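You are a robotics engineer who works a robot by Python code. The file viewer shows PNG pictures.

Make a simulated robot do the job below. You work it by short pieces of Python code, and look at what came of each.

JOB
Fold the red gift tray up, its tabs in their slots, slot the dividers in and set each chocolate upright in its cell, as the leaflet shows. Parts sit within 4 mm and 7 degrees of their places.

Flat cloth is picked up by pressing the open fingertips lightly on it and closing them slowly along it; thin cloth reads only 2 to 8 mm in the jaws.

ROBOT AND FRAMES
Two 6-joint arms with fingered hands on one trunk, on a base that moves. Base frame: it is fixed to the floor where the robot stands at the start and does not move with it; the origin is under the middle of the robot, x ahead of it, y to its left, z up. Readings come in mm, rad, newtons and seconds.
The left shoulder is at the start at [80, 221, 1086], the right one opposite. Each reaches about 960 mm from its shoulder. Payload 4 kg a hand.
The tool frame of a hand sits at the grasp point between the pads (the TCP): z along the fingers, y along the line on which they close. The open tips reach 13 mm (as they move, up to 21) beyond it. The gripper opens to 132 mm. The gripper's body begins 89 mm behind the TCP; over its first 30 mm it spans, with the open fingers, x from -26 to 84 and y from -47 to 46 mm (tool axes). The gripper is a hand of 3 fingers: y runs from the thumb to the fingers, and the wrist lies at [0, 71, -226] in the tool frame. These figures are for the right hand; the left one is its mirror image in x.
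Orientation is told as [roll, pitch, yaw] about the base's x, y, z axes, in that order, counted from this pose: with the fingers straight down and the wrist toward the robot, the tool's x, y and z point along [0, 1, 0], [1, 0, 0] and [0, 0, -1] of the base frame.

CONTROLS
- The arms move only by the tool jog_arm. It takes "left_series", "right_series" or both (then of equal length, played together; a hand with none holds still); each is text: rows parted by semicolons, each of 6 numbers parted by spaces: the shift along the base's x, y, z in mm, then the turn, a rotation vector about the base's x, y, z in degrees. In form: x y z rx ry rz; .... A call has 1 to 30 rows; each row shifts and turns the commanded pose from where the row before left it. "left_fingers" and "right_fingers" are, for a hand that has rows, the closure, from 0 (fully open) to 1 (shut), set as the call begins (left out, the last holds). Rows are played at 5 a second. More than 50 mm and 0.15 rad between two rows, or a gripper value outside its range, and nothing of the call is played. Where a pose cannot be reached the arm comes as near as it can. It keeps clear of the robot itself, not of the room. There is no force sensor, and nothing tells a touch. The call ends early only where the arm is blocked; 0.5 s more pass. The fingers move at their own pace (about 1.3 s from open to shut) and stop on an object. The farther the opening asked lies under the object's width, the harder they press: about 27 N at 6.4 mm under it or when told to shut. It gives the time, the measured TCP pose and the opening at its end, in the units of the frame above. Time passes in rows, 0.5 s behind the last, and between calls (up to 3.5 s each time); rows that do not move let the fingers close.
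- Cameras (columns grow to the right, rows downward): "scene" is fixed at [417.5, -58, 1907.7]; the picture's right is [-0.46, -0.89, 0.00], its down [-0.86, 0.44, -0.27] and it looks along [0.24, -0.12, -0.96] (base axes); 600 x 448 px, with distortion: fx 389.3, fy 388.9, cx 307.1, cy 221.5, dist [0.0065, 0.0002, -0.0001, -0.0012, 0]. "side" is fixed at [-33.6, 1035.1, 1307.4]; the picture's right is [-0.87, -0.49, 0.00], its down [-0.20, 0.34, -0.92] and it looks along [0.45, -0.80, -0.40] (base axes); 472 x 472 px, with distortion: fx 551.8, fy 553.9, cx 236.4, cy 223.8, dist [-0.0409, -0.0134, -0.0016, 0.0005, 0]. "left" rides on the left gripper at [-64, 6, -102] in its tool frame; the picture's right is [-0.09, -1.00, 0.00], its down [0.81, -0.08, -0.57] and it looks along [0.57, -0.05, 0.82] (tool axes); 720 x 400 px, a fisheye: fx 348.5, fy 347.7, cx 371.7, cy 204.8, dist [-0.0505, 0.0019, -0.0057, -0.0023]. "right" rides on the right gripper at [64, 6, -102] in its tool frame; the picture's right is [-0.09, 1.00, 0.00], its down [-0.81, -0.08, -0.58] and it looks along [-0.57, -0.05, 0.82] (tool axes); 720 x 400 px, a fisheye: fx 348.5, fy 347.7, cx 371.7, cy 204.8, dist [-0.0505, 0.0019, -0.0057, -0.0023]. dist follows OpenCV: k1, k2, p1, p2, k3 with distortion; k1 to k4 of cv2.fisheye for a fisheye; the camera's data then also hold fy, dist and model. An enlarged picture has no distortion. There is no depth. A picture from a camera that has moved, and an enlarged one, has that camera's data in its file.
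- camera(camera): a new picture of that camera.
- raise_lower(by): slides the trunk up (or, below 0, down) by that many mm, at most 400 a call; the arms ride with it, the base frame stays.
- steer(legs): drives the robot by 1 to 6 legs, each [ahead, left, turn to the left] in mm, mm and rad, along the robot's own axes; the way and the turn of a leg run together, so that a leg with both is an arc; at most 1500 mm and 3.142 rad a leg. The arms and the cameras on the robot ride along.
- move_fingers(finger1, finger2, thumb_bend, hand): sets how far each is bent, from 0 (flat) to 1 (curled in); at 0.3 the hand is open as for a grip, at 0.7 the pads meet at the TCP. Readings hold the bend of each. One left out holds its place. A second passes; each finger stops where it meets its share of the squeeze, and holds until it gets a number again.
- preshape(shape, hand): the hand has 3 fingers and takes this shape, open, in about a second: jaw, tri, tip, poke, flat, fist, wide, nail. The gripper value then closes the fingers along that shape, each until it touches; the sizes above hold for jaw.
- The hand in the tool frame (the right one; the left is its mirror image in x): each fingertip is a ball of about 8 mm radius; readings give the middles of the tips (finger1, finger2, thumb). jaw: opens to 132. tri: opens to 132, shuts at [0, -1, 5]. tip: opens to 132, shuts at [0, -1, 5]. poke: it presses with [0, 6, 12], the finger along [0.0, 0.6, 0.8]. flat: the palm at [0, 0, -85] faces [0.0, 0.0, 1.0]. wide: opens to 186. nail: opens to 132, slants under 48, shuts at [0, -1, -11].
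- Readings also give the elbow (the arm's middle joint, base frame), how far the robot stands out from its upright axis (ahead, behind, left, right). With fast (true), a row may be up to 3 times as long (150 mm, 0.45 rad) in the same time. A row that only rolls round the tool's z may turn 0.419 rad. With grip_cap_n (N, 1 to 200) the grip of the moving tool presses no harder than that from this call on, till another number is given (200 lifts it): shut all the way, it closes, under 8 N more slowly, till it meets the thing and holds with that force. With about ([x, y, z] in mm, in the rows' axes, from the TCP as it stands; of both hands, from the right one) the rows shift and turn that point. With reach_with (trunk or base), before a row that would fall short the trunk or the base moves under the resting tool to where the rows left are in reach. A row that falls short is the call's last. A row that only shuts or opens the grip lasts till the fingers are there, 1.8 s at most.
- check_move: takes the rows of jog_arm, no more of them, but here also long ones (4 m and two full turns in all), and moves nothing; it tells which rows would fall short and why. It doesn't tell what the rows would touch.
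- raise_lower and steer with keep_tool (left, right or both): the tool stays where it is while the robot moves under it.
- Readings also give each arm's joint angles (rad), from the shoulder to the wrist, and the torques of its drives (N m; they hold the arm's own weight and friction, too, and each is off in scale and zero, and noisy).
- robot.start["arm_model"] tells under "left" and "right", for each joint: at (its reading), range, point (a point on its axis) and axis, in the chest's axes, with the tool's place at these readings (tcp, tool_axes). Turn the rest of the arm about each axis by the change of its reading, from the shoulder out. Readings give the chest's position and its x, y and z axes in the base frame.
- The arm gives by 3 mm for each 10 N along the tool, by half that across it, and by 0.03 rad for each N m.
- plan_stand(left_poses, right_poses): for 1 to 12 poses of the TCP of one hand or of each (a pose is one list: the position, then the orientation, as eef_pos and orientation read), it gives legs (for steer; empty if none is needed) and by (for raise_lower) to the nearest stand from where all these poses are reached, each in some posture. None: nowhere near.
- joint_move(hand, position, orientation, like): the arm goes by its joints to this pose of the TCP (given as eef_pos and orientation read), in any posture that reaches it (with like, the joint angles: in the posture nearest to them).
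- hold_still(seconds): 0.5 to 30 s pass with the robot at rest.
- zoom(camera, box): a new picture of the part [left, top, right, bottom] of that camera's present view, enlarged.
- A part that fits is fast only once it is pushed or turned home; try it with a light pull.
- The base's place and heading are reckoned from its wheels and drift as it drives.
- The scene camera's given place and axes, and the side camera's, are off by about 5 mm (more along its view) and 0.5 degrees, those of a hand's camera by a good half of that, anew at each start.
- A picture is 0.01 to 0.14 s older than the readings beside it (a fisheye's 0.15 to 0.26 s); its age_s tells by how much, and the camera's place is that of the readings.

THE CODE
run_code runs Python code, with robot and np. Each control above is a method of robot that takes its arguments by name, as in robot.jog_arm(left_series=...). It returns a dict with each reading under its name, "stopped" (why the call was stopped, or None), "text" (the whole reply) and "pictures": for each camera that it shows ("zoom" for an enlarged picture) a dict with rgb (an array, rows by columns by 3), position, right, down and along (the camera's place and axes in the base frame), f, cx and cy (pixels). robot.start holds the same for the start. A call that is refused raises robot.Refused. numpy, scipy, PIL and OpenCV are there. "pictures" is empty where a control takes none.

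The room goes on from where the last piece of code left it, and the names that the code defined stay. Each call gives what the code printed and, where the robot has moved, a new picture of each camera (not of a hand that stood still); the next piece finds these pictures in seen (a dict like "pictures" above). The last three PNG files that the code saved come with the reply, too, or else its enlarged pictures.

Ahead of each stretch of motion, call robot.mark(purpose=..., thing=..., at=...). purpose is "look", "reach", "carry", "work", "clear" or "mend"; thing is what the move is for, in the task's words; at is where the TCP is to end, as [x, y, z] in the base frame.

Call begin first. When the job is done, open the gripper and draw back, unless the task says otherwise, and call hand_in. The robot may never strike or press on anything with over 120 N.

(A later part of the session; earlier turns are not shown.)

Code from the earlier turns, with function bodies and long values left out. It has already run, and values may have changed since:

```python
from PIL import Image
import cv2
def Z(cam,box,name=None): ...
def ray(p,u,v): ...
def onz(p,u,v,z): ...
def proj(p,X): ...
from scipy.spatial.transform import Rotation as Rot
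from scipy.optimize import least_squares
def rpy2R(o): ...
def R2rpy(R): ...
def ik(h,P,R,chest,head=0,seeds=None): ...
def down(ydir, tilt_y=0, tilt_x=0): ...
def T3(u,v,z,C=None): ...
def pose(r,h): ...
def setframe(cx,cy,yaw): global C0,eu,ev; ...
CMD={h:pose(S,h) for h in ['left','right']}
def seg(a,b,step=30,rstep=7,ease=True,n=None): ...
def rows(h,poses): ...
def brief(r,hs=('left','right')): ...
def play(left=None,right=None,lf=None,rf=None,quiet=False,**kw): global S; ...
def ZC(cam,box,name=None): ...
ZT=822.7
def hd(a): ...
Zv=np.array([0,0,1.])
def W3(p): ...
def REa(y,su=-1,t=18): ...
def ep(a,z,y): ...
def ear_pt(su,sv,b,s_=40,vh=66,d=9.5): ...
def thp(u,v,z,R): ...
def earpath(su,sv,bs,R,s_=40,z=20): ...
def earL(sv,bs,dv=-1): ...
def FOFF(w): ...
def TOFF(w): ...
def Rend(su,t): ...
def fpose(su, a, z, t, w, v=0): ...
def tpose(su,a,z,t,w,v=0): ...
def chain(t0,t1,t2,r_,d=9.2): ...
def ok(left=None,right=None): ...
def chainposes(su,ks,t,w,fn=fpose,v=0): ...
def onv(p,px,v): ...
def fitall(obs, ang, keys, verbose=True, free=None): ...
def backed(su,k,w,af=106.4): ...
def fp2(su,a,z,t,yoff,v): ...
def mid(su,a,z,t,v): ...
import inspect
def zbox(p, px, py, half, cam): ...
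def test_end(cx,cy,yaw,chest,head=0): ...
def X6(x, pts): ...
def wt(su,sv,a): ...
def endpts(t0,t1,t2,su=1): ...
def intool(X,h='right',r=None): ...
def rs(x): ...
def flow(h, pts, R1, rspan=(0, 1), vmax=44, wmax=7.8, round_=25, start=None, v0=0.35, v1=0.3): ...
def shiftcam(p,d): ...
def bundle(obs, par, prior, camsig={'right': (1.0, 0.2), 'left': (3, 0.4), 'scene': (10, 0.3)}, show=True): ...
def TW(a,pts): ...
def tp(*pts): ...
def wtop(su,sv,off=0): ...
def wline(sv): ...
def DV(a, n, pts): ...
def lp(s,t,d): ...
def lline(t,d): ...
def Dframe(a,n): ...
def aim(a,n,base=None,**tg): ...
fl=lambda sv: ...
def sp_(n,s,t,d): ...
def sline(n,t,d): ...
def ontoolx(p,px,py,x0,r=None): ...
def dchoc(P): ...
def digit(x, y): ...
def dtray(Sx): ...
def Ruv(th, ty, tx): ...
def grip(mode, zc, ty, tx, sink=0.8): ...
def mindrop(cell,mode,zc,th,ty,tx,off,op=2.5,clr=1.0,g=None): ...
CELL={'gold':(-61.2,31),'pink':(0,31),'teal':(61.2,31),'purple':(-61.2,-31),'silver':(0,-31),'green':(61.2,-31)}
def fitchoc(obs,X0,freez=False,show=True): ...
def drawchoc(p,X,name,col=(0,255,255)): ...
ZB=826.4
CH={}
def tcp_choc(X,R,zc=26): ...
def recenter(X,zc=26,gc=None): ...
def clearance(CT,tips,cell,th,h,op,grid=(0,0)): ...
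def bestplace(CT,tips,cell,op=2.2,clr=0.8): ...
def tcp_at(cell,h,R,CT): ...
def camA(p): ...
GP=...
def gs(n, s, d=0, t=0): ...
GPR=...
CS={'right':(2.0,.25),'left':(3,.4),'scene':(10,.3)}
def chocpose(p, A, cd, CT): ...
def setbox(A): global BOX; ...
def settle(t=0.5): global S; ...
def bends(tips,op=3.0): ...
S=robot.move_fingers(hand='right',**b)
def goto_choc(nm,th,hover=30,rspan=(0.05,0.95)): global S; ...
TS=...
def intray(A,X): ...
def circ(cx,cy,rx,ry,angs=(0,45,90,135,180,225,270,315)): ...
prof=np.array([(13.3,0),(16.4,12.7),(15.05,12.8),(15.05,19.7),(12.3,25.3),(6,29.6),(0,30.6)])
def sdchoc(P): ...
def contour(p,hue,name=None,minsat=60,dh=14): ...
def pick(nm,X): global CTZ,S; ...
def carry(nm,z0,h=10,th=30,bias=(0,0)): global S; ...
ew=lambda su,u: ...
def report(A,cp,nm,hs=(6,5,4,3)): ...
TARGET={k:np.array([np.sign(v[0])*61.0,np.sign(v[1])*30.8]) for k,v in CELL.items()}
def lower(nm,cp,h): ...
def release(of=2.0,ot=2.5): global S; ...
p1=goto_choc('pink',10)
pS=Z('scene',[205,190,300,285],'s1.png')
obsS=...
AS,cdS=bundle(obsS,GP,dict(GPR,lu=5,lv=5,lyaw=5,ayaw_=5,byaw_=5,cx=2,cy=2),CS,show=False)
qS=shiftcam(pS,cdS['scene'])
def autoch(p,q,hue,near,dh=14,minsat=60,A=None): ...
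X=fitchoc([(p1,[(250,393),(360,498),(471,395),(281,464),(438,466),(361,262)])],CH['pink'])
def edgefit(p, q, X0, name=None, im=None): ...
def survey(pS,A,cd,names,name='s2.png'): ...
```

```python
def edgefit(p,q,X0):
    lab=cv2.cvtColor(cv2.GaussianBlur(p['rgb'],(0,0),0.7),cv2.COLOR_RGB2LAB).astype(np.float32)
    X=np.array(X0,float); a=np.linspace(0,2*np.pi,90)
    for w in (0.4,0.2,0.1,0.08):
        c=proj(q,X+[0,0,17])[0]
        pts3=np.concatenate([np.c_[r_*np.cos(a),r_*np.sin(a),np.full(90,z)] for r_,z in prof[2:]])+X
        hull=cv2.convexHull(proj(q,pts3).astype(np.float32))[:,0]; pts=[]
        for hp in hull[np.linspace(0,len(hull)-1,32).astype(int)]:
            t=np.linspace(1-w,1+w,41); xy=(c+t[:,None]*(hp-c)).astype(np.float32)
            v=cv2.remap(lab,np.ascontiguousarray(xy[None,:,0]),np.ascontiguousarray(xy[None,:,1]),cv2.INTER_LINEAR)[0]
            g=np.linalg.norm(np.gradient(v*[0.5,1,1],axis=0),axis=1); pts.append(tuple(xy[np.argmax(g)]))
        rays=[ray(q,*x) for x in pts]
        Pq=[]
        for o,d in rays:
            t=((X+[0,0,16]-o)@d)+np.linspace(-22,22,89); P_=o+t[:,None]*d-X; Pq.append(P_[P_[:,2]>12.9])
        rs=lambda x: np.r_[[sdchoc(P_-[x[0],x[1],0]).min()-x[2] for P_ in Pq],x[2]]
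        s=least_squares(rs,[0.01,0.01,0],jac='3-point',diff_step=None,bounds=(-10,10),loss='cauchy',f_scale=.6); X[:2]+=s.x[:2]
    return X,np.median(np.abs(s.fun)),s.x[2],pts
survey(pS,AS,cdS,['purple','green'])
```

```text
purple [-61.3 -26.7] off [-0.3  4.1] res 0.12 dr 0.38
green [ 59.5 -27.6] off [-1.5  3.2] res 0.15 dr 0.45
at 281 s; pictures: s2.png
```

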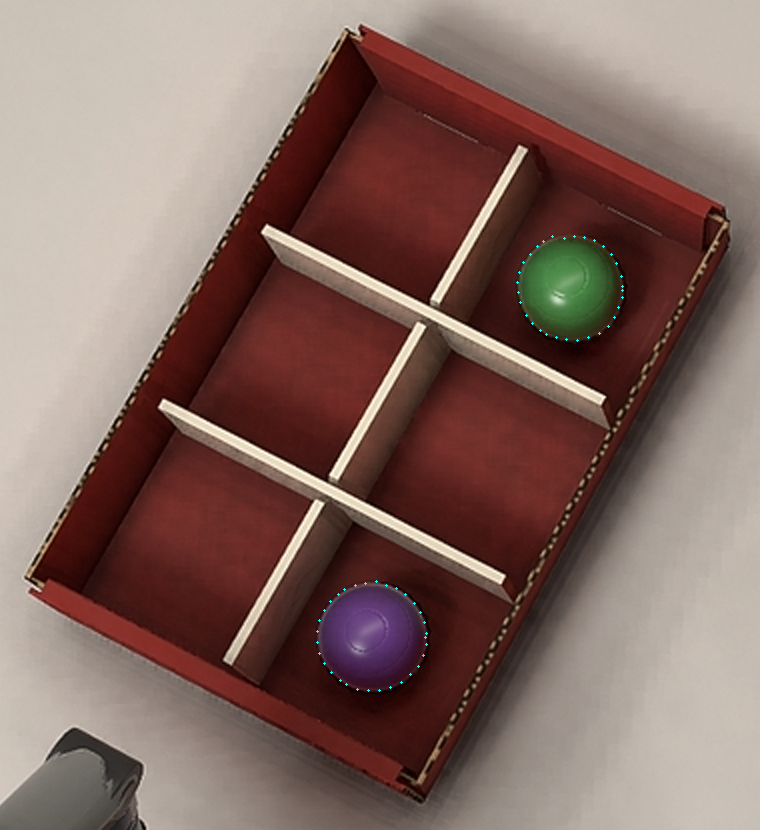

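```python
BIAS=np.array([0.9,-1.8])
setframe(699.8,-23.3,35.35)
z0=pick('pink',CH['pink'])
CT=carry('pink',z0,h=12,bias=BIAS-[0.8,0.3]); print(CT)
p1=ZC('right',[170,0,550,380],'r1.png')
pL=ZC('left',[470,20,650,200],'l1.png')
```

```text
closed [[12.0, 23.2, 8.0], [-12.3, -21.3, -44.1], [0.0, -17.4, 6.1]] [0.6, 1.0, 0.67] zc 25.85
lifted [[12.0, 24.1, 7.7], [-12.3, -21.3, -44.1], [0.2, -12.8, 4.8]] 24.7
right uvz [ -4.7  30.7 867.8] err [1.  0.3 1. ] rerr [-0.   0.3  0.3] w 15.2 tips [[12.4, 19.0, 7.0], [-12.3, -21.3, -44.1], [0.3, -9.3, 4.6]] 
    tipsUVZ [[15.6, 20.5, 860.8], [-26.0, 43.0, 911.9], [-9.2, 38.9, 863.2]] tq [0.29, 16.71, 1.14, 12.29, 0.54, 0.52, 0.1]
t 290.3 stopped None [] chest [197.6, 8.0, 1479.5]
[ 4.3   4.15 32.1 ]
at 290 s; pictures: scene, right, side, r1.png, l1.png
```

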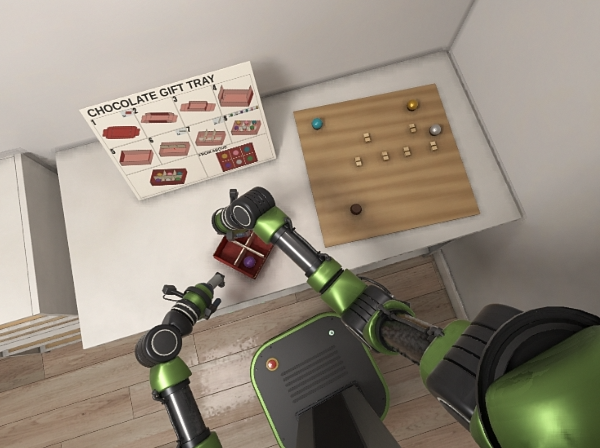

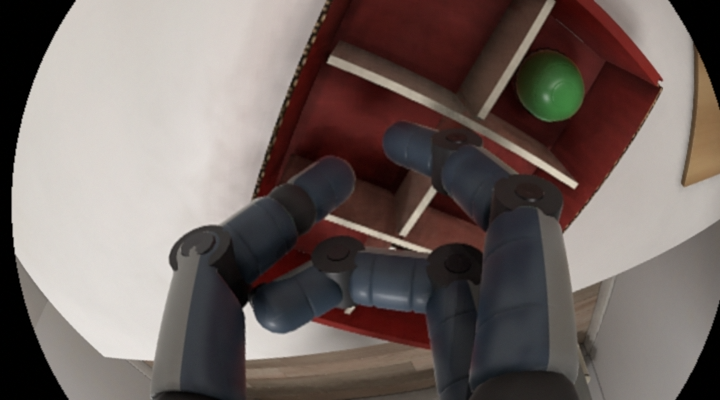

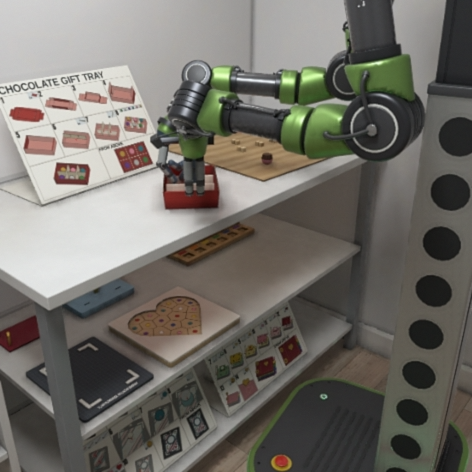

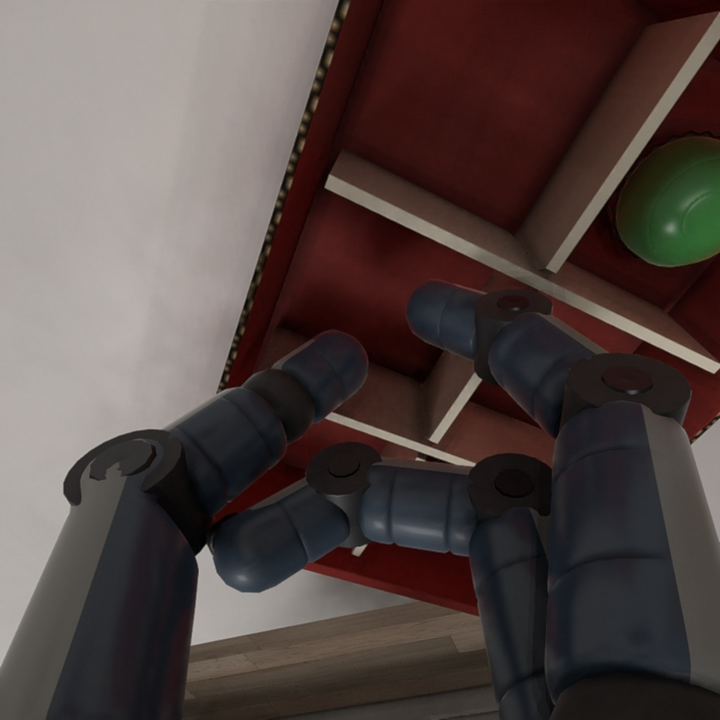

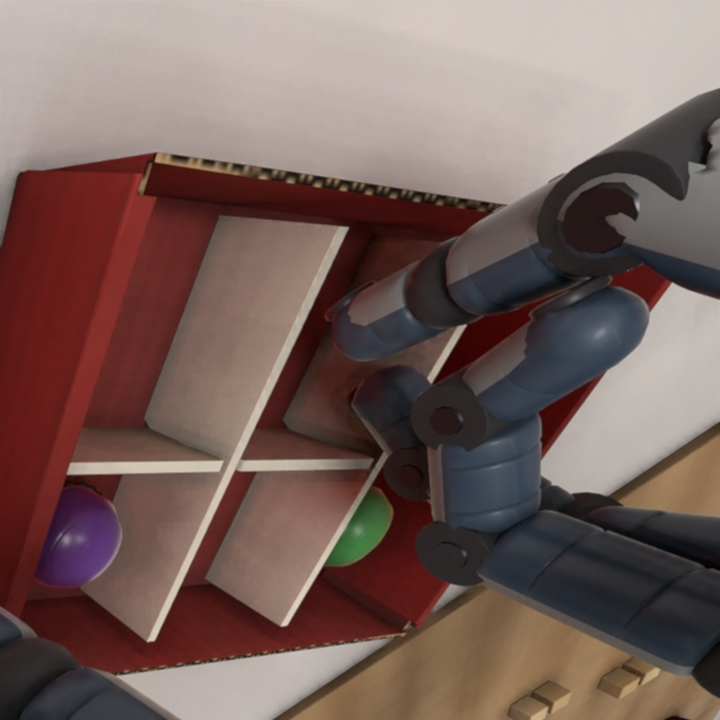

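```python
pS2=Z('scene',[335,194,375,224],'s1.png')
pD=Z('side',[253,145,281,173],'s2.png')
pD2=ZC('left',[600,220,680,300],'l1.png')
```

```text
at 290 s; pictures: s1.png, s2.png, l1.png
```

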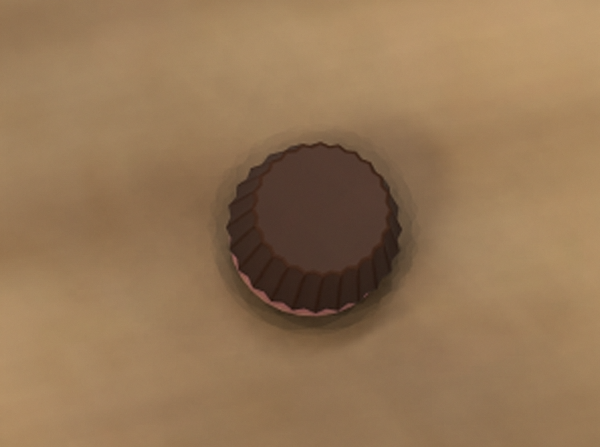

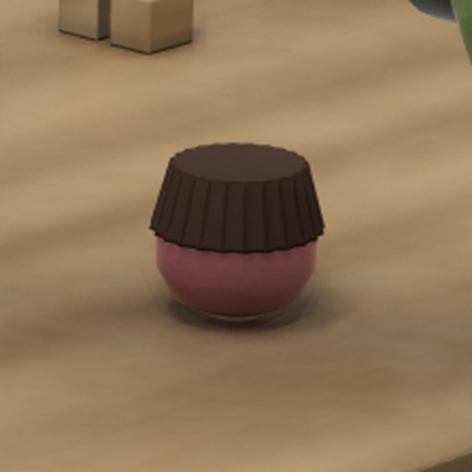

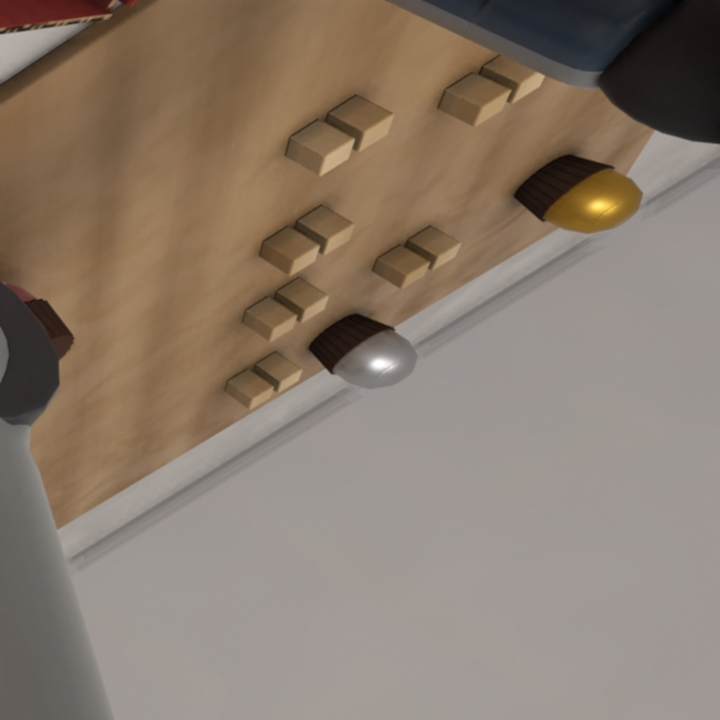

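```python
q=dict(pS2); q['position']=np.array(pS2['position'])+[-8,7,-6.5]
Xp=onz(q,315,229,ZB+17.9); print(Xp, onz(q,322,208,ZB+30.6))
Xp=np.array([Xp[0]+1.5,Xp[1]-2,ZB])
PC=np.array([6.1,1.5,6.0]); NL=np.array([-12.2,-43.5,0]); NL/=np.linalg.norm(NL)
def Rflip(th,t):
    R0=down(-hd(th)); n=R0@NL
    R=Rot.from_rotvec(n*t,degrees=True).as_matrix()@R0
    if (R[2,0]>0)!=(t>0) and abs(t)>1e-6: R=Rot.from_rotvec(-n*t,degrees=True).as_matrix()@R0
    return R
def Pflip(X,z,R): return np.array([X[0],X[1],ZB+z])-R@PC
ch=np.array(S['chest position'])
for th in (-30,-10,10,30,50,70):
    seed=[[0.3,.1,1.6,.4,-1.1,2.4]]; o=[]
    for t in (0,25,55):
        R=Rflip(th,t); qq=ik('right',Pflip(Xp,15,R),R,ch,-0.011,seeds=seed)
        o.append((t,qq[0][3:].round(2).tolist() if qq else None)); seed=[qq[0]] if qq else seed
    seed=[[0.3,.1,1.6,.4,-1.1,2.4]]
    for t in (-25,-50):
        R=Rflip(th,t); qq=ik('right',Pflip(Xp,15,R),R,ch,-0.011,seeds=seed)
        o.append((t,qq[0][3:].round(2).tolist() if qq else None)); seed=[qq[0]] if qq else seed
    print(th,o)
```

```text
[ 636.36 -324.58  844.3 ] [ 636.65 -324.5   857.  ]
-30 [(0, None), (25, None), (55, None), (-25, None), (-50, [0.9, -1.16, 2.93])]
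-10 [(0, [0.11, -0.9, 2.97]), (25, None), (55, None), (-25, [0.59, -1.17, 2.78]), (-50, [0.91, -1.37, 2.71])]
10 [(0, [0.41, -1.01, 2.47]), (25, [-0.12, -0.58, 2.75]), (55, None), (-25, [0.67, -1.36, 2.48]), (-50, [0.87, -1.54, 2.49])]
30 [(0, [0.6, -1.21, 2.07]), (25, [0.56, -0.7, 1.86]), (55, [-0.26, 0.11, 2.42]), (-25, [0.69, -1.54, 2.23]), (-50, [0.79, -1.66, 2.26])]
50 [(0, [0.68, -1.45, 1.76]), (25, [0.84, -1.05, 1.34]), (55, [1.55, -0.76, 0.32]), (-25, [0.67, -1.71, 1.98]), (-50, [0.65, -1.7, 1.99])]
70 [(0, [0.69, -1.67, 1.48]), (25, [0.9, -1.43, 1.04]), (55, [1.33, -1.34, 0.28]), (-25, [0.59, -1.86, 1.74]), (-50, None)]
at 290 s; pictures: none, as the robot has not moved
```

```python
TH=55
Pr,Rr=CMD['right']; Rd=Rflip(TH,54); Pa=Pflip(Xp,13+40,Rd)
up=[(Pr+7*Zv,Rr),(Pr+22*Zv,Rr)]
Rt=up+flow('right',[Pr+56*Zv,Pa+[0,25,22],Pa],Rd,(0.15,0.97),start=up[-1],v0=0.6,round_=18)
print(len(Rt)); ok(right=Rt); ok(right=Rt+[(Pa-40*Zv,Rd)])
robot.mark(purpose='mend',thing='pink chocolate, lying upside down',at=[float(x) for x in Pa-40*Zv])
play(right=Rt,quiet=True)
S=robot.move_fingers(finger1=0.56,thumb_bend=0.56,hand='right'); brief(S,['right']); print(S['right_joint angles'])
p1=ZC('right',[200,0,520,320],'r1.png')
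pD=Z('side',[235,115,305,185],'s2.png')
```

```text
13
right hand would fall short: row 10, 11, 12, 13 (row 10: the arm would meet the robot's body; short by 4.0 mm and 0.017 rad; the last pose is in reach with the trunk moved by 50.0 mm; with reach_with the robot looks for a place from which the rows are in reach)
right fingertips at the last pose, as now bent (base frame): [[634.0, -346.0, 880.0], [603.0, -287.0, 901.0], [639.0, -316.0, 879.0]]
Traceback (most recent call last):
  File "code181", line 6, in <module>
    print(len(Rt)); ok(right=Rt); ok(right=Rt+[(Pa-40*Zv,Rd)])
                    ~~^^^^^^^^^^
  File "code70", line 8, in ok
    if 'fall short' in t: print(t); raise RuntimeError('check failed')
                                    ^^^^^^^^^^^^^^^^^^^^^^^^^^^^^^^^^^
RuntimeError: check failed
at 290 s; pictures: scene, side
```

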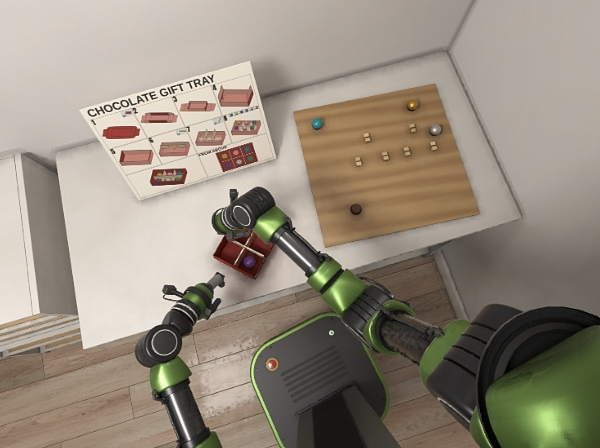

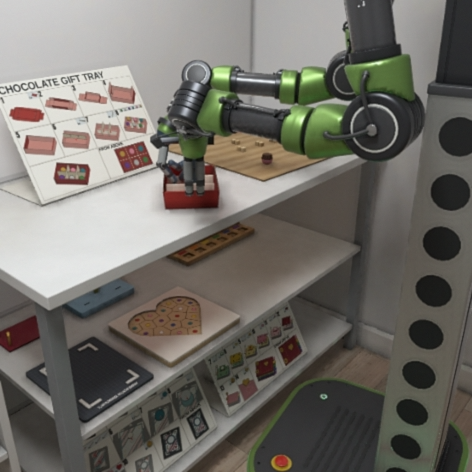

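```python
def okq(poses,h='right'):
    # long rows are allowed here
    t=robot.check_move(**{h+'_series':rows(h,poses)})['text']
    return 'ok' if 'fall short' not in t else t.split('\n')[0][30:130]
Pr,Rr=CMD['right']
for th in (35,40,45,50,55,62):
    o=[]
    for t in (40,46,52):
        Rd=Rflip(th,t); R0=Rflip(th,0); Rn=Rflip(th,-48)
        L=[(Pr+56*Zv,Rr),(Pflip(Xp,70,R0),R0),(Pflip(Xp,60,Rflip(th,t/2)),Rflip(th,t/2)),(Pflip(Xp,45,Rd),Rd),(Pflip(Xp,13,Rd),Rd),(Pflip(Xp,25,Rflip(th,t/2)),Rflip(th,t/2)),(Pflip(Xp,25,R0),R0),(Pflip(Xp,16,Rn),Rn)]
        o.append((t,okq(L)[:60]))
    print(th,o)
```

```text
35 [(40, "ow 4, 5, 6 (row 4: the arm would meet the robot's body; shor"), (46, "ow 4, 5, 6 (row 4: the arm would meet the robot's body; shor"), (52, "ow 4, 5, 6 (row 4: the arm would meet the robot's body; shor")]
40 [(40, "ow 4, 5, 6 (row 4: the arm would meet the robot's body; shor"), (46, "ow 4, 5, 6 (row 4: the arm would meet the robot's body; shor"), (52, "ow 4, 5, 6 (row 4: the arm would meet the robot's body; shor")]
45 [(40, "ow 4, 5 (row 4: the arm would meet the robot's body; short b"), (46, "ow 4, 5, 6 (row 4: the arm would meet the robot's body; shor"), (52, "ow 4, 5, 6 (row 4: the arm would meet the robot's body; shor")]
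50 [(40, 'ok'), (46, "ow 4, 5 (row 4: the arm would meet the robot's body; short b"), (52, "ow 4, 5, 6 (row 4: the arm would meet the robot's body; shor")]
55 [(40, 'ok'), (46, "ow 4 (row 4: the arm would meet the robot's body; short by 4"), (52, "ow 4, 5 (row 4: the arm would meet the robot's body; short b")]
62 [(40, 'ok'), (46, 'ok'), (52, 'ok')]
at 290 s; pictures: scene, side
```

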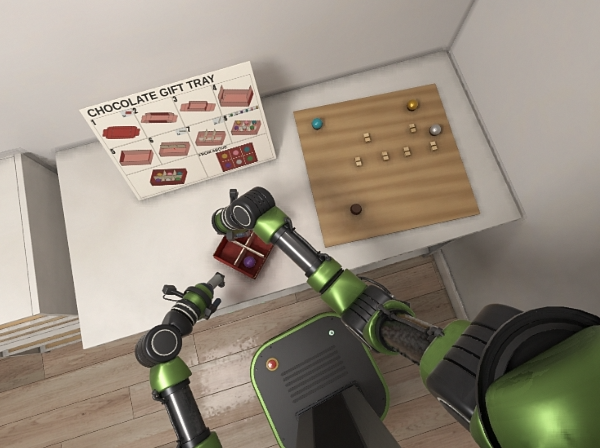

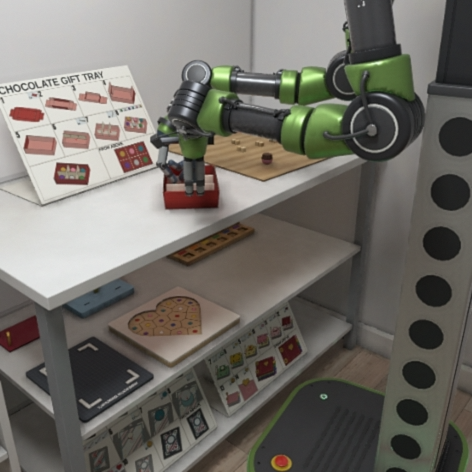

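```python
TH=64
Pr,Rr=CMD['right']; Rd=Rflip(TH,52); Pa=Pflip(Xp,13+36,Rd)
up=[(Pr+7*Zv,Rr),(Pr+22*Zv,Rr)]
Rt=up+flow('right',[Pr+56*Zv,Pa+[0,25,24],Pa],Rd,(0.2,1.0),start=up[-1],v0=0.6,round_=18)
print(len(Rt)); ok(right=Rt)
print(okq(Rt+[(Pa-36*Zv,Rd)]+[(Pflip(Xp,22,Rflip(TH,t)),Rflip(TH,t)) for t in (40,20,0,-20,-40,-50)]))
robot.mark(purpose='mend',thing='pink chocolate, lying upside down',at=[float(x) for x in Pa-36*Zv])
play(right=Rt,quiet=True)
S=robot.move_fingers(finger1=0.56,thumb_bend=0.56,hand='right'); brief(S,['right']); print(S['right_joint angles'])
p1=ZC('right',[200,0,520,320],'r1.png')
pD=Z('side',[235,115,305,185],'s2.png')
```

```text
12
right hand would fall short: row 9, 10, 11, 12 (row 9: the arm would meet the robot's body; short by 7.0 mm and 0.017 rad; another posture of the arm reaches the last pose; with reach_with the robot looks for a place from which the rows are in reach)
right fingertips at the last pose, as now bent (base frame): [[636.0, -346.0, 876.0], [598.0, -292.0, 898.0], [637.0, -315.0, 875.0]]
Traceback (most recent call last):
  File "code183", line 6, in <module>
    print(len(Rt)); ok(right=Rt)
                    ~~^^^^^^^^^^
  File "code70", line 8, in ok
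    if 'fall short' in t: print(t); raise RuntimeError('check failed')
                                    ^^^^^^^^^^^^^^^^^^^^^^^^^^^^^^^^^^
RuntimeError: check failed
at 290 s; pictures: scene, side
```

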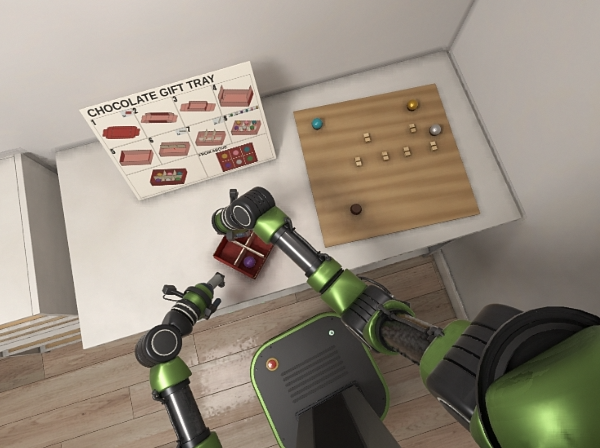

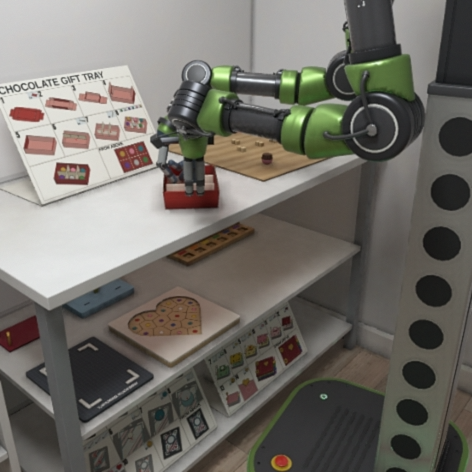

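```python
def approach(th,t):
    Pr,Rr=CMD['right']; Rd=Rflip(th,t); Pa=Pflip(Xp,13+36,Rd)
    up=[(Pr+7*Zv,Rr),(Pr+22*Zv,Rr)]
    return up+flow('right',[Pr+56*Zv,Pa+[10,25,24],Pa],Rd,(0.2,1.0),start=up[-1],v0=0.6,round_=18)+[(Pa-18*Zv,Rd),(Pa-36*Zv,Rd)]
def swing(th,Xa,za,ta,Xb,zb,tb,lift=9,n=None):
    n=n or int(np.ceil(abs(tb-ta)/7.6))+1; k=np.arange(1,n+1)/n; k=0.75*k+0.25*(3*k**2-2*k**3); o=[]
    for x in k:
        R=Rflip(th,ta+(tb-ta)*x); o.append((Pflip(np.array(Xa)+(np.array(Xb)-Xa)*x,za+(zb-za)*x+lift,R),R))
    return o
X2=np.array([700,-285,ZB])
for th in (58,62,66,70):
    for t in (42,45,48):
        L=approach(th,t); L2=swing(th,Xp,13,t,X2,16,-52)
        print(th,t,okq(L)[:50],'|',okq(L+L2)[:70] if len(L+L2)<=30 else len(L+L2))
for th in (50,58,66):
    L=[(CMD['right'][0]+56*Zv,CMD['right'][1])]+[(Pflip(X2,z,Rflip(th,t)),Rflip(th,t)) for t,z in [(0,60),(-25,30),(-52,15),(-25,15),(0,15),(15,15),(30,15),(40,15),(48,15),(55,15),(55,30)]]
    print('step 2',th,okq(L))
```

```text
58 42 ok | ow 28 (row 28: the arm is stretched; short by 5.0 mm and 0.087 rad; th
58 45 ok | ow 28 (row 28: the arm is stretched; short by 5.0 mm and 0.105 rad; th
58 48 ow 10, 11, 12 (row 10: the arm would meet the robo | ow 10, 11, 12, 27, 28, 29 (row 10: the arm would meet the robot's body
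62 42 ok | ow 27, 28 (row 27: the arm is stretched; short by 4.0 mm and 0.052 rad
62 45 ok | ow 27, 28 (row 27: the arm is stretched; short by 3.0 mm and 0.052 rad
62 48 ok | ow 28, 29 (row 28: the arm is stretched; short by 5.0 mm and 0.052 rad
66 42 ok | ow 27, 28 (row 27: the arm is stretched; short by 4.0 mm and 0.07 rad;
66 45 ok | ow 27, 28 (row 27: the arm is stretched; short by 3.0 mm and 0.07 rad;
66 48 ok | ow 28, 29 (row 28: the arm is stretched; short by 4.0 mm and 0.07 rad;
70 42 ok | ow 27, 28 (row 27: the arm is stretched; short by 4.0 mm and 0.087 rad
70 45 ok | ow 27, 28 (row 27: the arm is stretched; short by 4.0 mm and 0.07 rad;
70 48 ok | ow 28, 29 (row 28: the arm is stretched; short by 5.0 mm and 0.07 rad;
step 2 50 ow 4, 5 (row 4: the arm is stretched; short by 5.0 mm and 0.14 rad; another posture of the arm reach
step 2 58 ow 4, 5 (row 4: the arm is stretched; short by 6.0 mm and 0.157 rad; another posture of the arm reac
step 2 66 ow 4, 5 (row 4: the arm is stretched; short by 6.0 mm and 0.209 rad; another posture of the arm reac
at 290 s; pictures: scene, side
```

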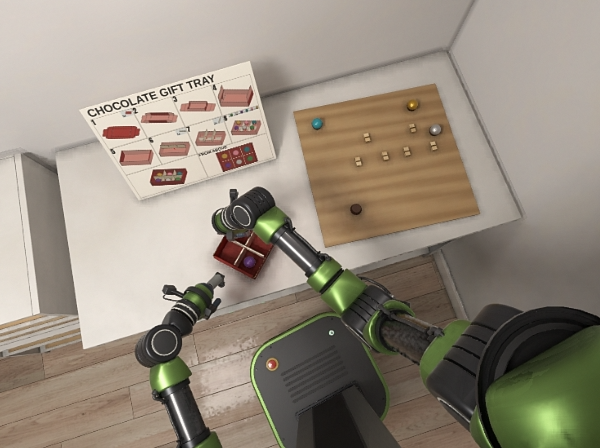

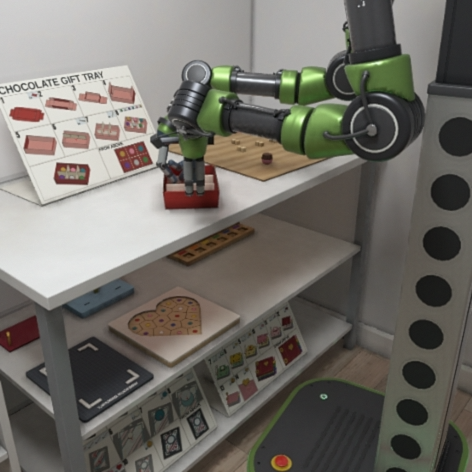

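```python
for X2 in (np.array([645,-285,ZB]),np.array([655,-275,ZB]),np.array([665,-275,ZB])):
  for th in (62,66):
    L=approach(th,48); L2=swing(th,Xp,13,48,X2,16,-51)
    a=okq((L+L2)[:30])[:60]
    L=[(CMD['right'][0]+56*Zv,CMD['right'][1])]+[(Pflip(X2,z,Rflip(th,t)),Rflip(th,t)) for t,z in [(0,60),(-25,30),(-51,15),(-25,15),(0,15),(8,15),(15,15),(22,15),(30,15),(35,15),(40,15),(45,15),(50,15),(55,15),(55,30)]]
    print(X2,th,a,'| step 2',okq(L)[:70])
```

```text
[ 645.  -285.   826.4] 62 ok | step 2 ow 15, 16 (row 15: the arm would meet the robot's body; short by 1.0 m
[ 645.  -285.   826.4] 66 ok | step 2 ok
[ 655.  -275.   826.4] 62 ok | step 2 ow 16 (row 16: the arm would meet the robot's body; short by 16.0 mm a
[ 655.  -275.   826.4] 66 ok | step 2 ok
[ 665.  -275.   826.4] 62 ok | step 2 ow 4 (row 4: the arm is stretched; short by 2.0 mm and 0.052 rad; anot
[ 665.  -275.   826.4] 66 ok | step 2 ow 4 (row 4: the arm is stretched; short by 3.0 mm and 0.052 rad; anot
at 290 s; pictures: scene, side
```

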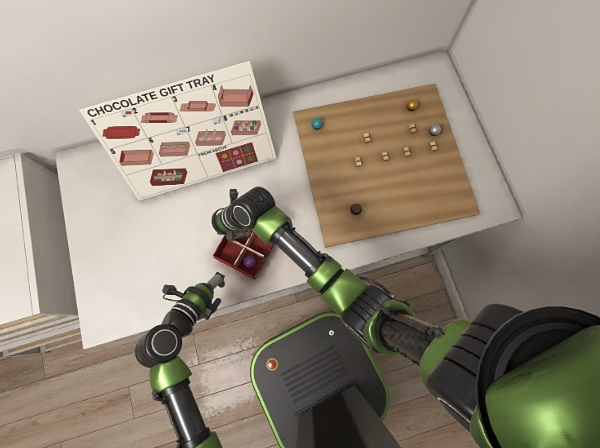

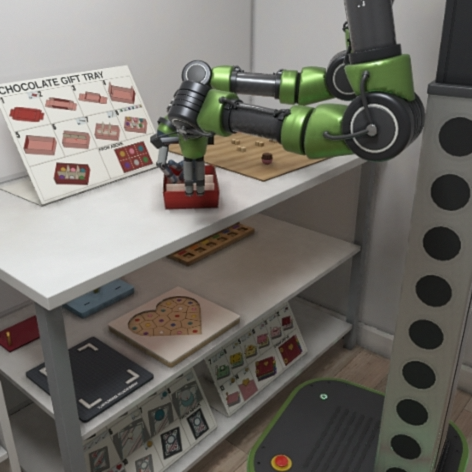

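```python
TH=66; X2=np.array([650,-282,ZB])
Rt=approach(TH,48)[:-2]; ok(right=Rt)
robot.mark(purpose='mend',thing='pink chocolate, lying upside down',at=[float(x) for x in Rt[-1][0]-36*Zv])
play(right=Rt,quiet=True)
S=robot.move_fingers(finger1=0.56,thumb_bend=0.56,hand='right'); brief(S,['right']); print(S['right_joint angles'])
p1=ZC('right',[130,100,430,400],'r1.png')
pD=Z('side',[235,115,305,185],'s2.png')
```

```text
right uvz [ 204.3 -230.   875.1] err [ 0.6 -0.3 -0.3] rerr [ 86.6 -12.3 -79. ] w 36.0 tips [[11.6, 27.5, 5.0], [-12.3, -21.3, -44.1], [-0.4, -22.4, 4.0]] 
    tipsUVZ [[186.2, -233.7, 851.1], [197.1, -246.0, 922.5], [225.0, -230.2, 884.6]] tq [0.52, 2.54, 1.13, 11.64, 1.16, 0.13, -0.1]
t 295.3 stopped None [] chest [196.0, 7.0, 1479.0]
[0.721, -0.374, 0.0, 1.749, 1.211, -1.272, 0.595]
at 295 s; pictures: scene, right, side, r1.png, s2.png
```

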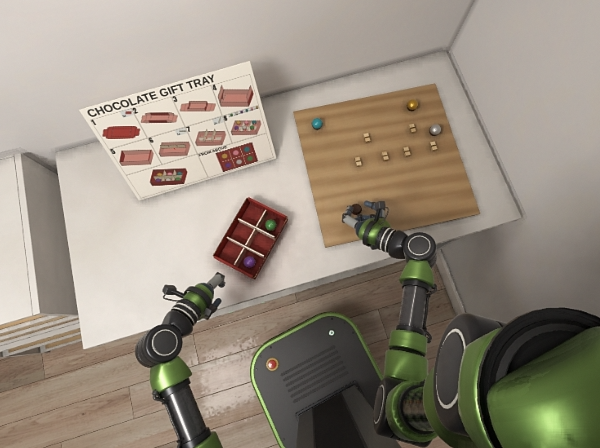

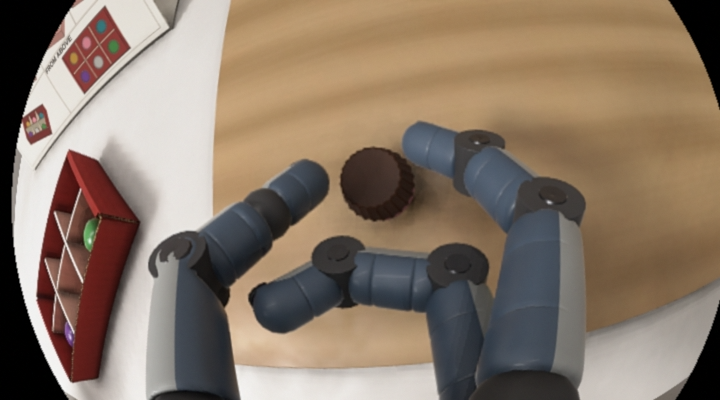

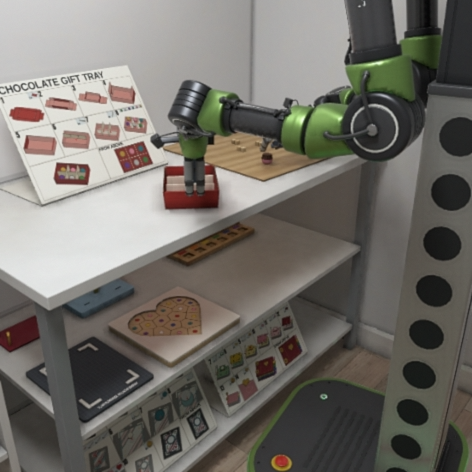

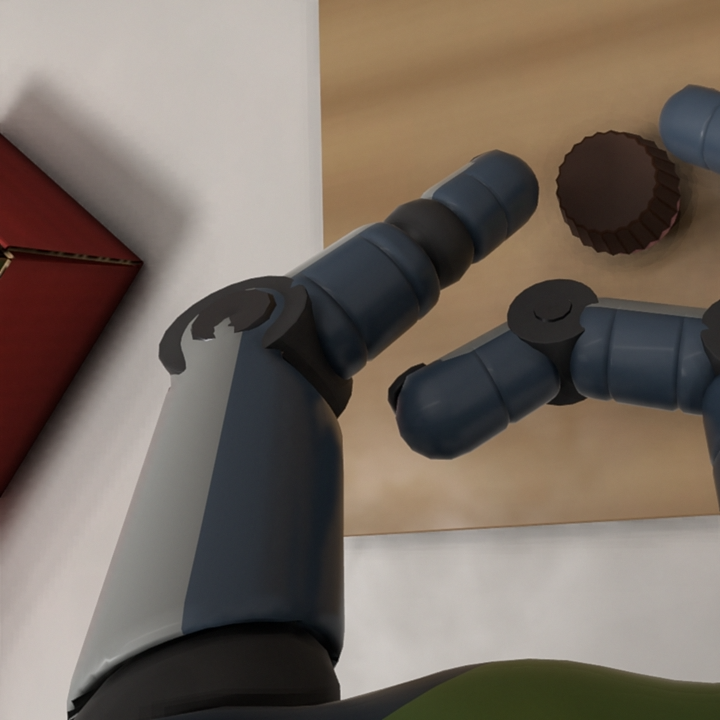

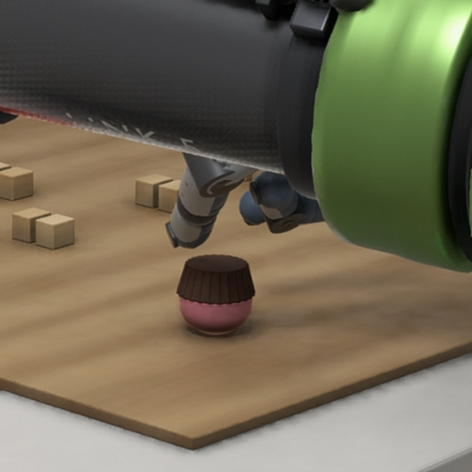

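```python
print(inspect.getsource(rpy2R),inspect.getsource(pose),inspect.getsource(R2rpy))
print(S['right_orientation'],R2rpy(CMD['right'][1]))
print(S['text'])
CAMT=np.array([[-0.09,-0.81,-0.57],[1,-0.08,-0.05],[0,-0.58,0.82]])
print((camA(p1)@CAMT.T).round(2)); print(CMD['right'][1].round(2))
```

```text
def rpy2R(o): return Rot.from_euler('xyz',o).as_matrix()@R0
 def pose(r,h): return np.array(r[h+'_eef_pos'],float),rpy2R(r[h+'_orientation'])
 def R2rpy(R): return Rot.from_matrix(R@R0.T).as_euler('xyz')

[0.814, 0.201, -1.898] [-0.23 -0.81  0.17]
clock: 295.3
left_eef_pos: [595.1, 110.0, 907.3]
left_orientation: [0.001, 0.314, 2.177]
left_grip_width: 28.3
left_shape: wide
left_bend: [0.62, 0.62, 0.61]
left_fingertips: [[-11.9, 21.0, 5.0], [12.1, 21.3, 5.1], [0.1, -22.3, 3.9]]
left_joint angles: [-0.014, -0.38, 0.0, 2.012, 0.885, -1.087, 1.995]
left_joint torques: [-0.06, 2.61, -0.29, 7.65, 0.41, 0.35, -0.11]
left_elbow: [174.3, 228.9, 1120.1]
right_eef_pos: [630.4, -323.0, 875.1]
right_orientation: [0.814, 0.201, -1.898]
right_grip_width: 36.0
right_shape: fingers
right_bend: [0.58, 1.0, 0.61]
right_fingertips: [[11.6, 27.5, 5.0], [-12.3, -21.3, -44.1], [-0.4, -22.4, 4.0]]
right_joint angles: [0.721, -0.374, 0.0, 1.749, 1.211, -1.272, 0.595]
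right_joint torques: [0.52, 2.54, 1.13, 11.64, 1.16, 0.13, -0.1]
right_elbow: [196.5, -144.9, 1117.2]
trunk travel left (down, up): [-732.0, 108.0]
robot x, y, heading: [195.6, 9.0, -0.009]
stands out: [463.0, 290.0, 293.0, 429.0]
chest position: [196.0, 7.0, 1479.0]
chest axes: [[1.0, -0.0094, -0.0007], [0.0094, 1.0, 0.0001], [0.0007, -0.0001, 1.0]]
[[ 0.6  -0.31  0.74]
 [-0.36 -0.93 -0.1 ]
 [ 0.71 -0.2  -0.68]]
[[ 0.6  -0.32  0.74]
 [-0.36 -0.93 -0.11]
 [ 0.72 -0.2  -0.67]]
at 295 s; pictures: none, as the robot has not moved
```

```python
R0=np.array([[0,1,0],[1,0,0],[0,0,-1.]])
brief(S,['right'])
p1=ZC('right',[300,110,460,270],'r1.png')
```

```text
right uvz [ 204.3 -230.   875.1] err [ 0.6 -0.3 -0.3] rerr [0.  0.3 0.3] w 36.0 tips [[11.6, 27.5, 5.0], [-12.3, -21.3, -44.1], [-0.4, -22.4, 4.0]] 
    tipsUVZ [[230.1, -245.8, 874.5], [161.7, -240.3, 900.3], [193.2, -210.2, 876.6]] tq [0.52, 2.54, 1.13, 11.64, 1.16, 0.13, -0.1]
t 295.3 stopped None [] chest [196.0, 7.0, 1479.0]
at 295 s; pictures: r1.png
```

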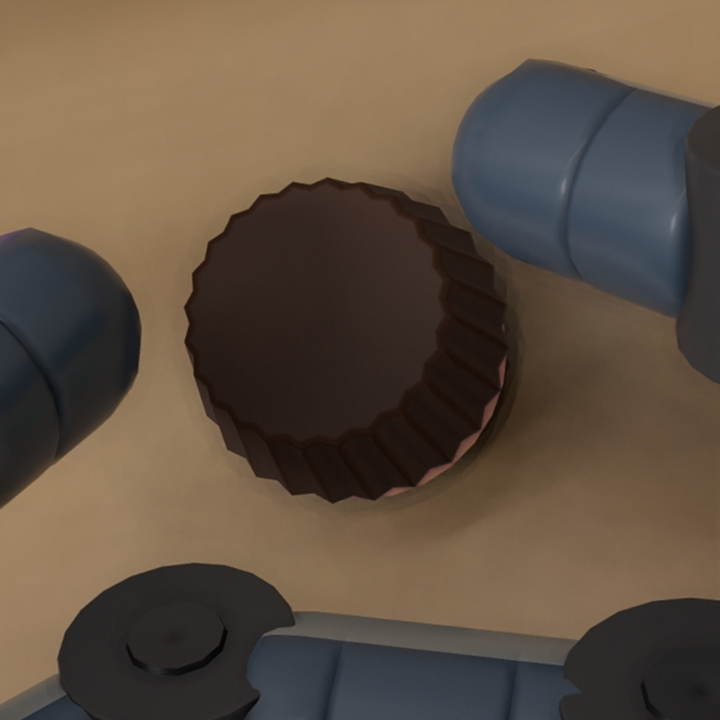

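```python
def fitcirc(p,pts,z):
    Q=np.array([onz(p,*x,z) for x in pts]); s=least_squares(lambda x:np.linalg.norm(Q[:,:2]-Q[:,:2].mean(0)-x[:2],axis=1)-x[2],[0,0,14]); return Q[:,:2].mean(0)+s.x[:2],s.x[2]
print(fitcirc(p1,[(328,179),(232,217),(186,305),(206,387),(299,448),(381,421),(450,330),(435,240)],ZB+30.6))
print(fitcirc(p1,[(442,208),(495,266),(508,347),(481,428),(416,485),(333,502),(255,478)],ZB+17.9))
```

```text
(array([ 637.03, -323.34]), np.float64(13.1956342921631))
(array([ 637.12, -323.11]), np.float64(17.0683069135909))
at 295 s; pictures: none, as the robot has not moved
```

```python
PC=np.array([6.1,1.5,6.7])
def toflip(X,z):
    # commanded TCP that puts the pinch centre at X, z above the board, by the present reading
    P,R=pose(S,'right'); Pc,Rc=CMD['right']; t=np.array([X[0],X[1],ZB+z])-R@PC; return Pc+(t-P)
Xp=np.array([637.1,-323.2,ZB]); Rd=CMD['right'][1]; Pg=toflip(Xp,12.5)
Rt=[CMD['right']]+seg(CMD['right'],(Pg,Rd),n=4); ok(right=Rt)
play(right=Rt,quiet=True); settle(); brief(S,['right'])
p1=ZC('right',[270,70,450,250],'r1.png')
pD=Z('side',[247,138,287,178],'s2.png')
```

```text
right uvz [ 200.8 -228.7  840.1] err [ 1.3 -0.1  0.5] rerr [-0.   0.3  0.3] w 48.7 tips [[11.9, 31.1, 4.9], [-12.3, -21.3, -44.1], [0.5, -31.4, 4.2]] 
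    tipsUVZ [[228.8, -247.3, 839.1], [158.3, -238.9, 865.2], [185.2, -201.3, 843.9]] tq [0.49, 2.27, 0.94, 11.11, 1.05, 0.06, -0.07]
t 297.3 stopped None [] chest [196.0, 7.0, 1479.0]
at 297 s; pictures: scene, right, side, r1.png, s2.png
```

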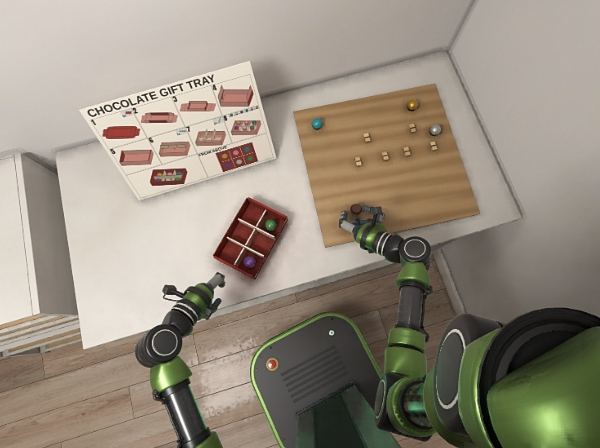

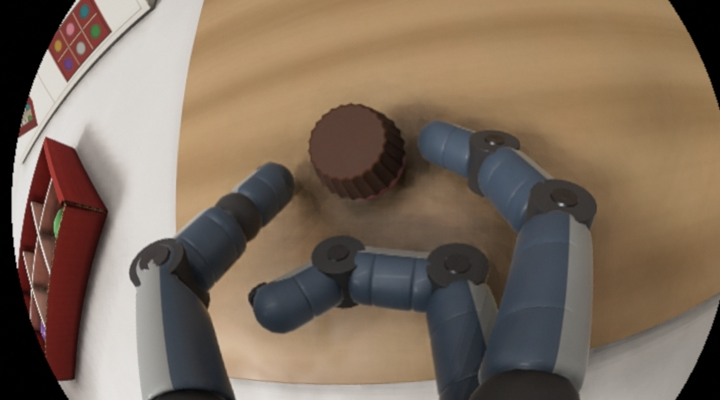

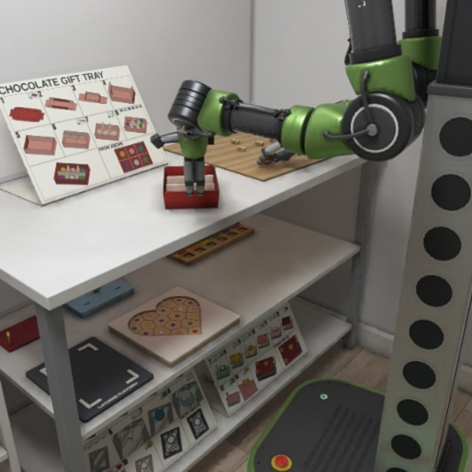

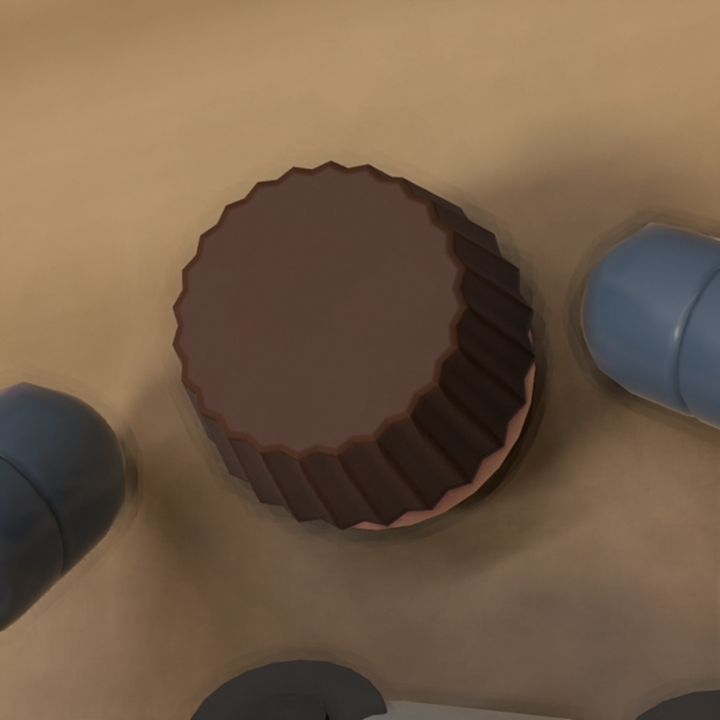

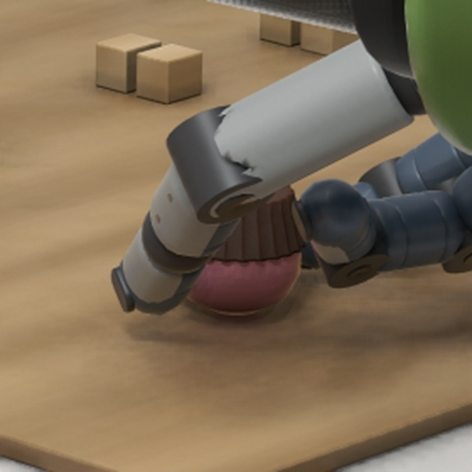

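```python
c,r_=fitcirc(p1,[(331,161),(227,206),(174,307),(199,414),(300,455),(408,419),(467,305),(434,200)],ZB+30.6); print(c,r_)
print('centre in tool',intool([c[0],c[1],ZB+12.3]).round(1),'pinch',PC)
S=robot.move_fingers(finger1=0.7,thumb_bend=0.7,hand='right'); print(S['right_fingertips'],S['right_bend'])
settle(); print(S['right_fingertips'],S['right_bend'])
p1=ZC('right',[270,70,450,250],'r1.png')
```

```text
[ 638.   -323.93] 13.276606130523295
centre in tool [[5.8 1.8 7.6]] pinch [6.1 1.5 6.7]
[[11.3, 23.8, 7.9], [-12.3, -21.3, -44.1], [0.6, -21.4, 6.1]] [0.6, 1.0, 0.65]
[[11.3, 23.8, 7.9], [-12.3, -21.3, -44.1], [0.7, -19.3, 6.3]] [0.59, 1.0, 0.66]
at 299 s; pictures: scene, right, side, r1.png
```

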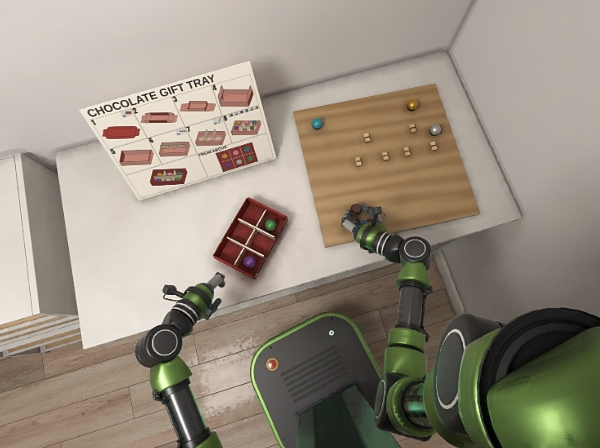

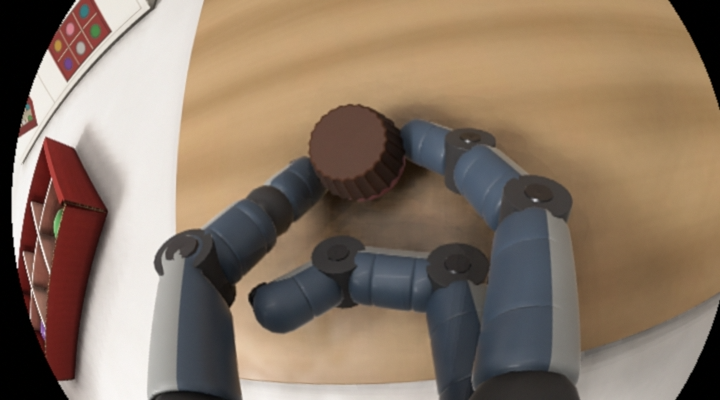

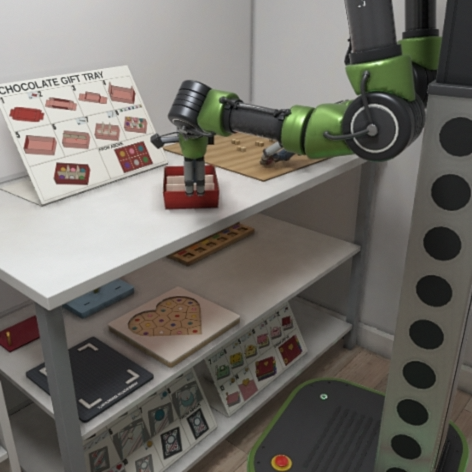

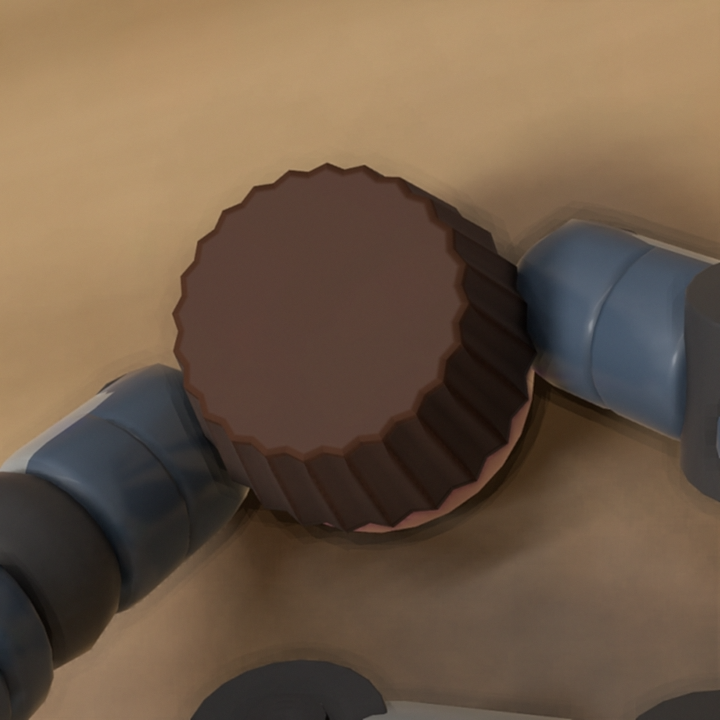

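```python
PC=np.array([6.0,2.5,7.0])
Pr,Rr=CMD['right']; Xa=Pr+Rr@PC; za=Xa[2]-ZB
robot.mark(purpose='mend',thing='pink chocolate: turn it onto its side',at=[float(x) for x in Pflip(X2,17.3,Rflip(TH,-51))])
Rt=[(Pr+4*Zv,Rr),(Pr+10*Zv,Rr)]+swing(TH,np.r_[Xa[:2],ZB],za+13,48,X2,23,-51,lift=0)
ok(right=Rt+[(Rt[-1][0]-6*Zv,Rt[-1][1])])
play(right=Rt,quiet=True); settle(); brief(S,['right']); print(S['right_joint angles'])
p1=ZC('right',[270,70,450,250],'r1.png')
pD=Z('side',[235,138,275,178],'s2.png')
```

```text
right hand would fall short: row 18 (row 18: the arm is stretched; short by 7.0 mm and 0.0 rad; the last pose is in reach with the trunk moved by -50.0 mm; with reach_with the robot looks for a place from which the rows are in reach)
right fingertips at the last pose, as now bent (base frame): [[646.0, -305.0, 843.0], [687.0, -260.0, 885.0], [654.0, -261.0, 845.0]]
Traceback (most recent call last):
  File "code192", line 6, in <module>
    ok(right=Rt+[(Rt[-1][0]-6*Zv,Rt[-1][1])])
    ~~^^^^^^^^^^^^^^^^^^^^^^^^^^^^^^^^^^^^^^^
  File "code70", line 8, in ok
    if 'fall short' in t: print(t); raise RuntimeError('check failed')
                                    ^^^^^^^^^^^^^^^^^^^^^^^^^^^^^^^^^^
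RuntimeError: check failed
at 299 s; pictures: scene, side
```

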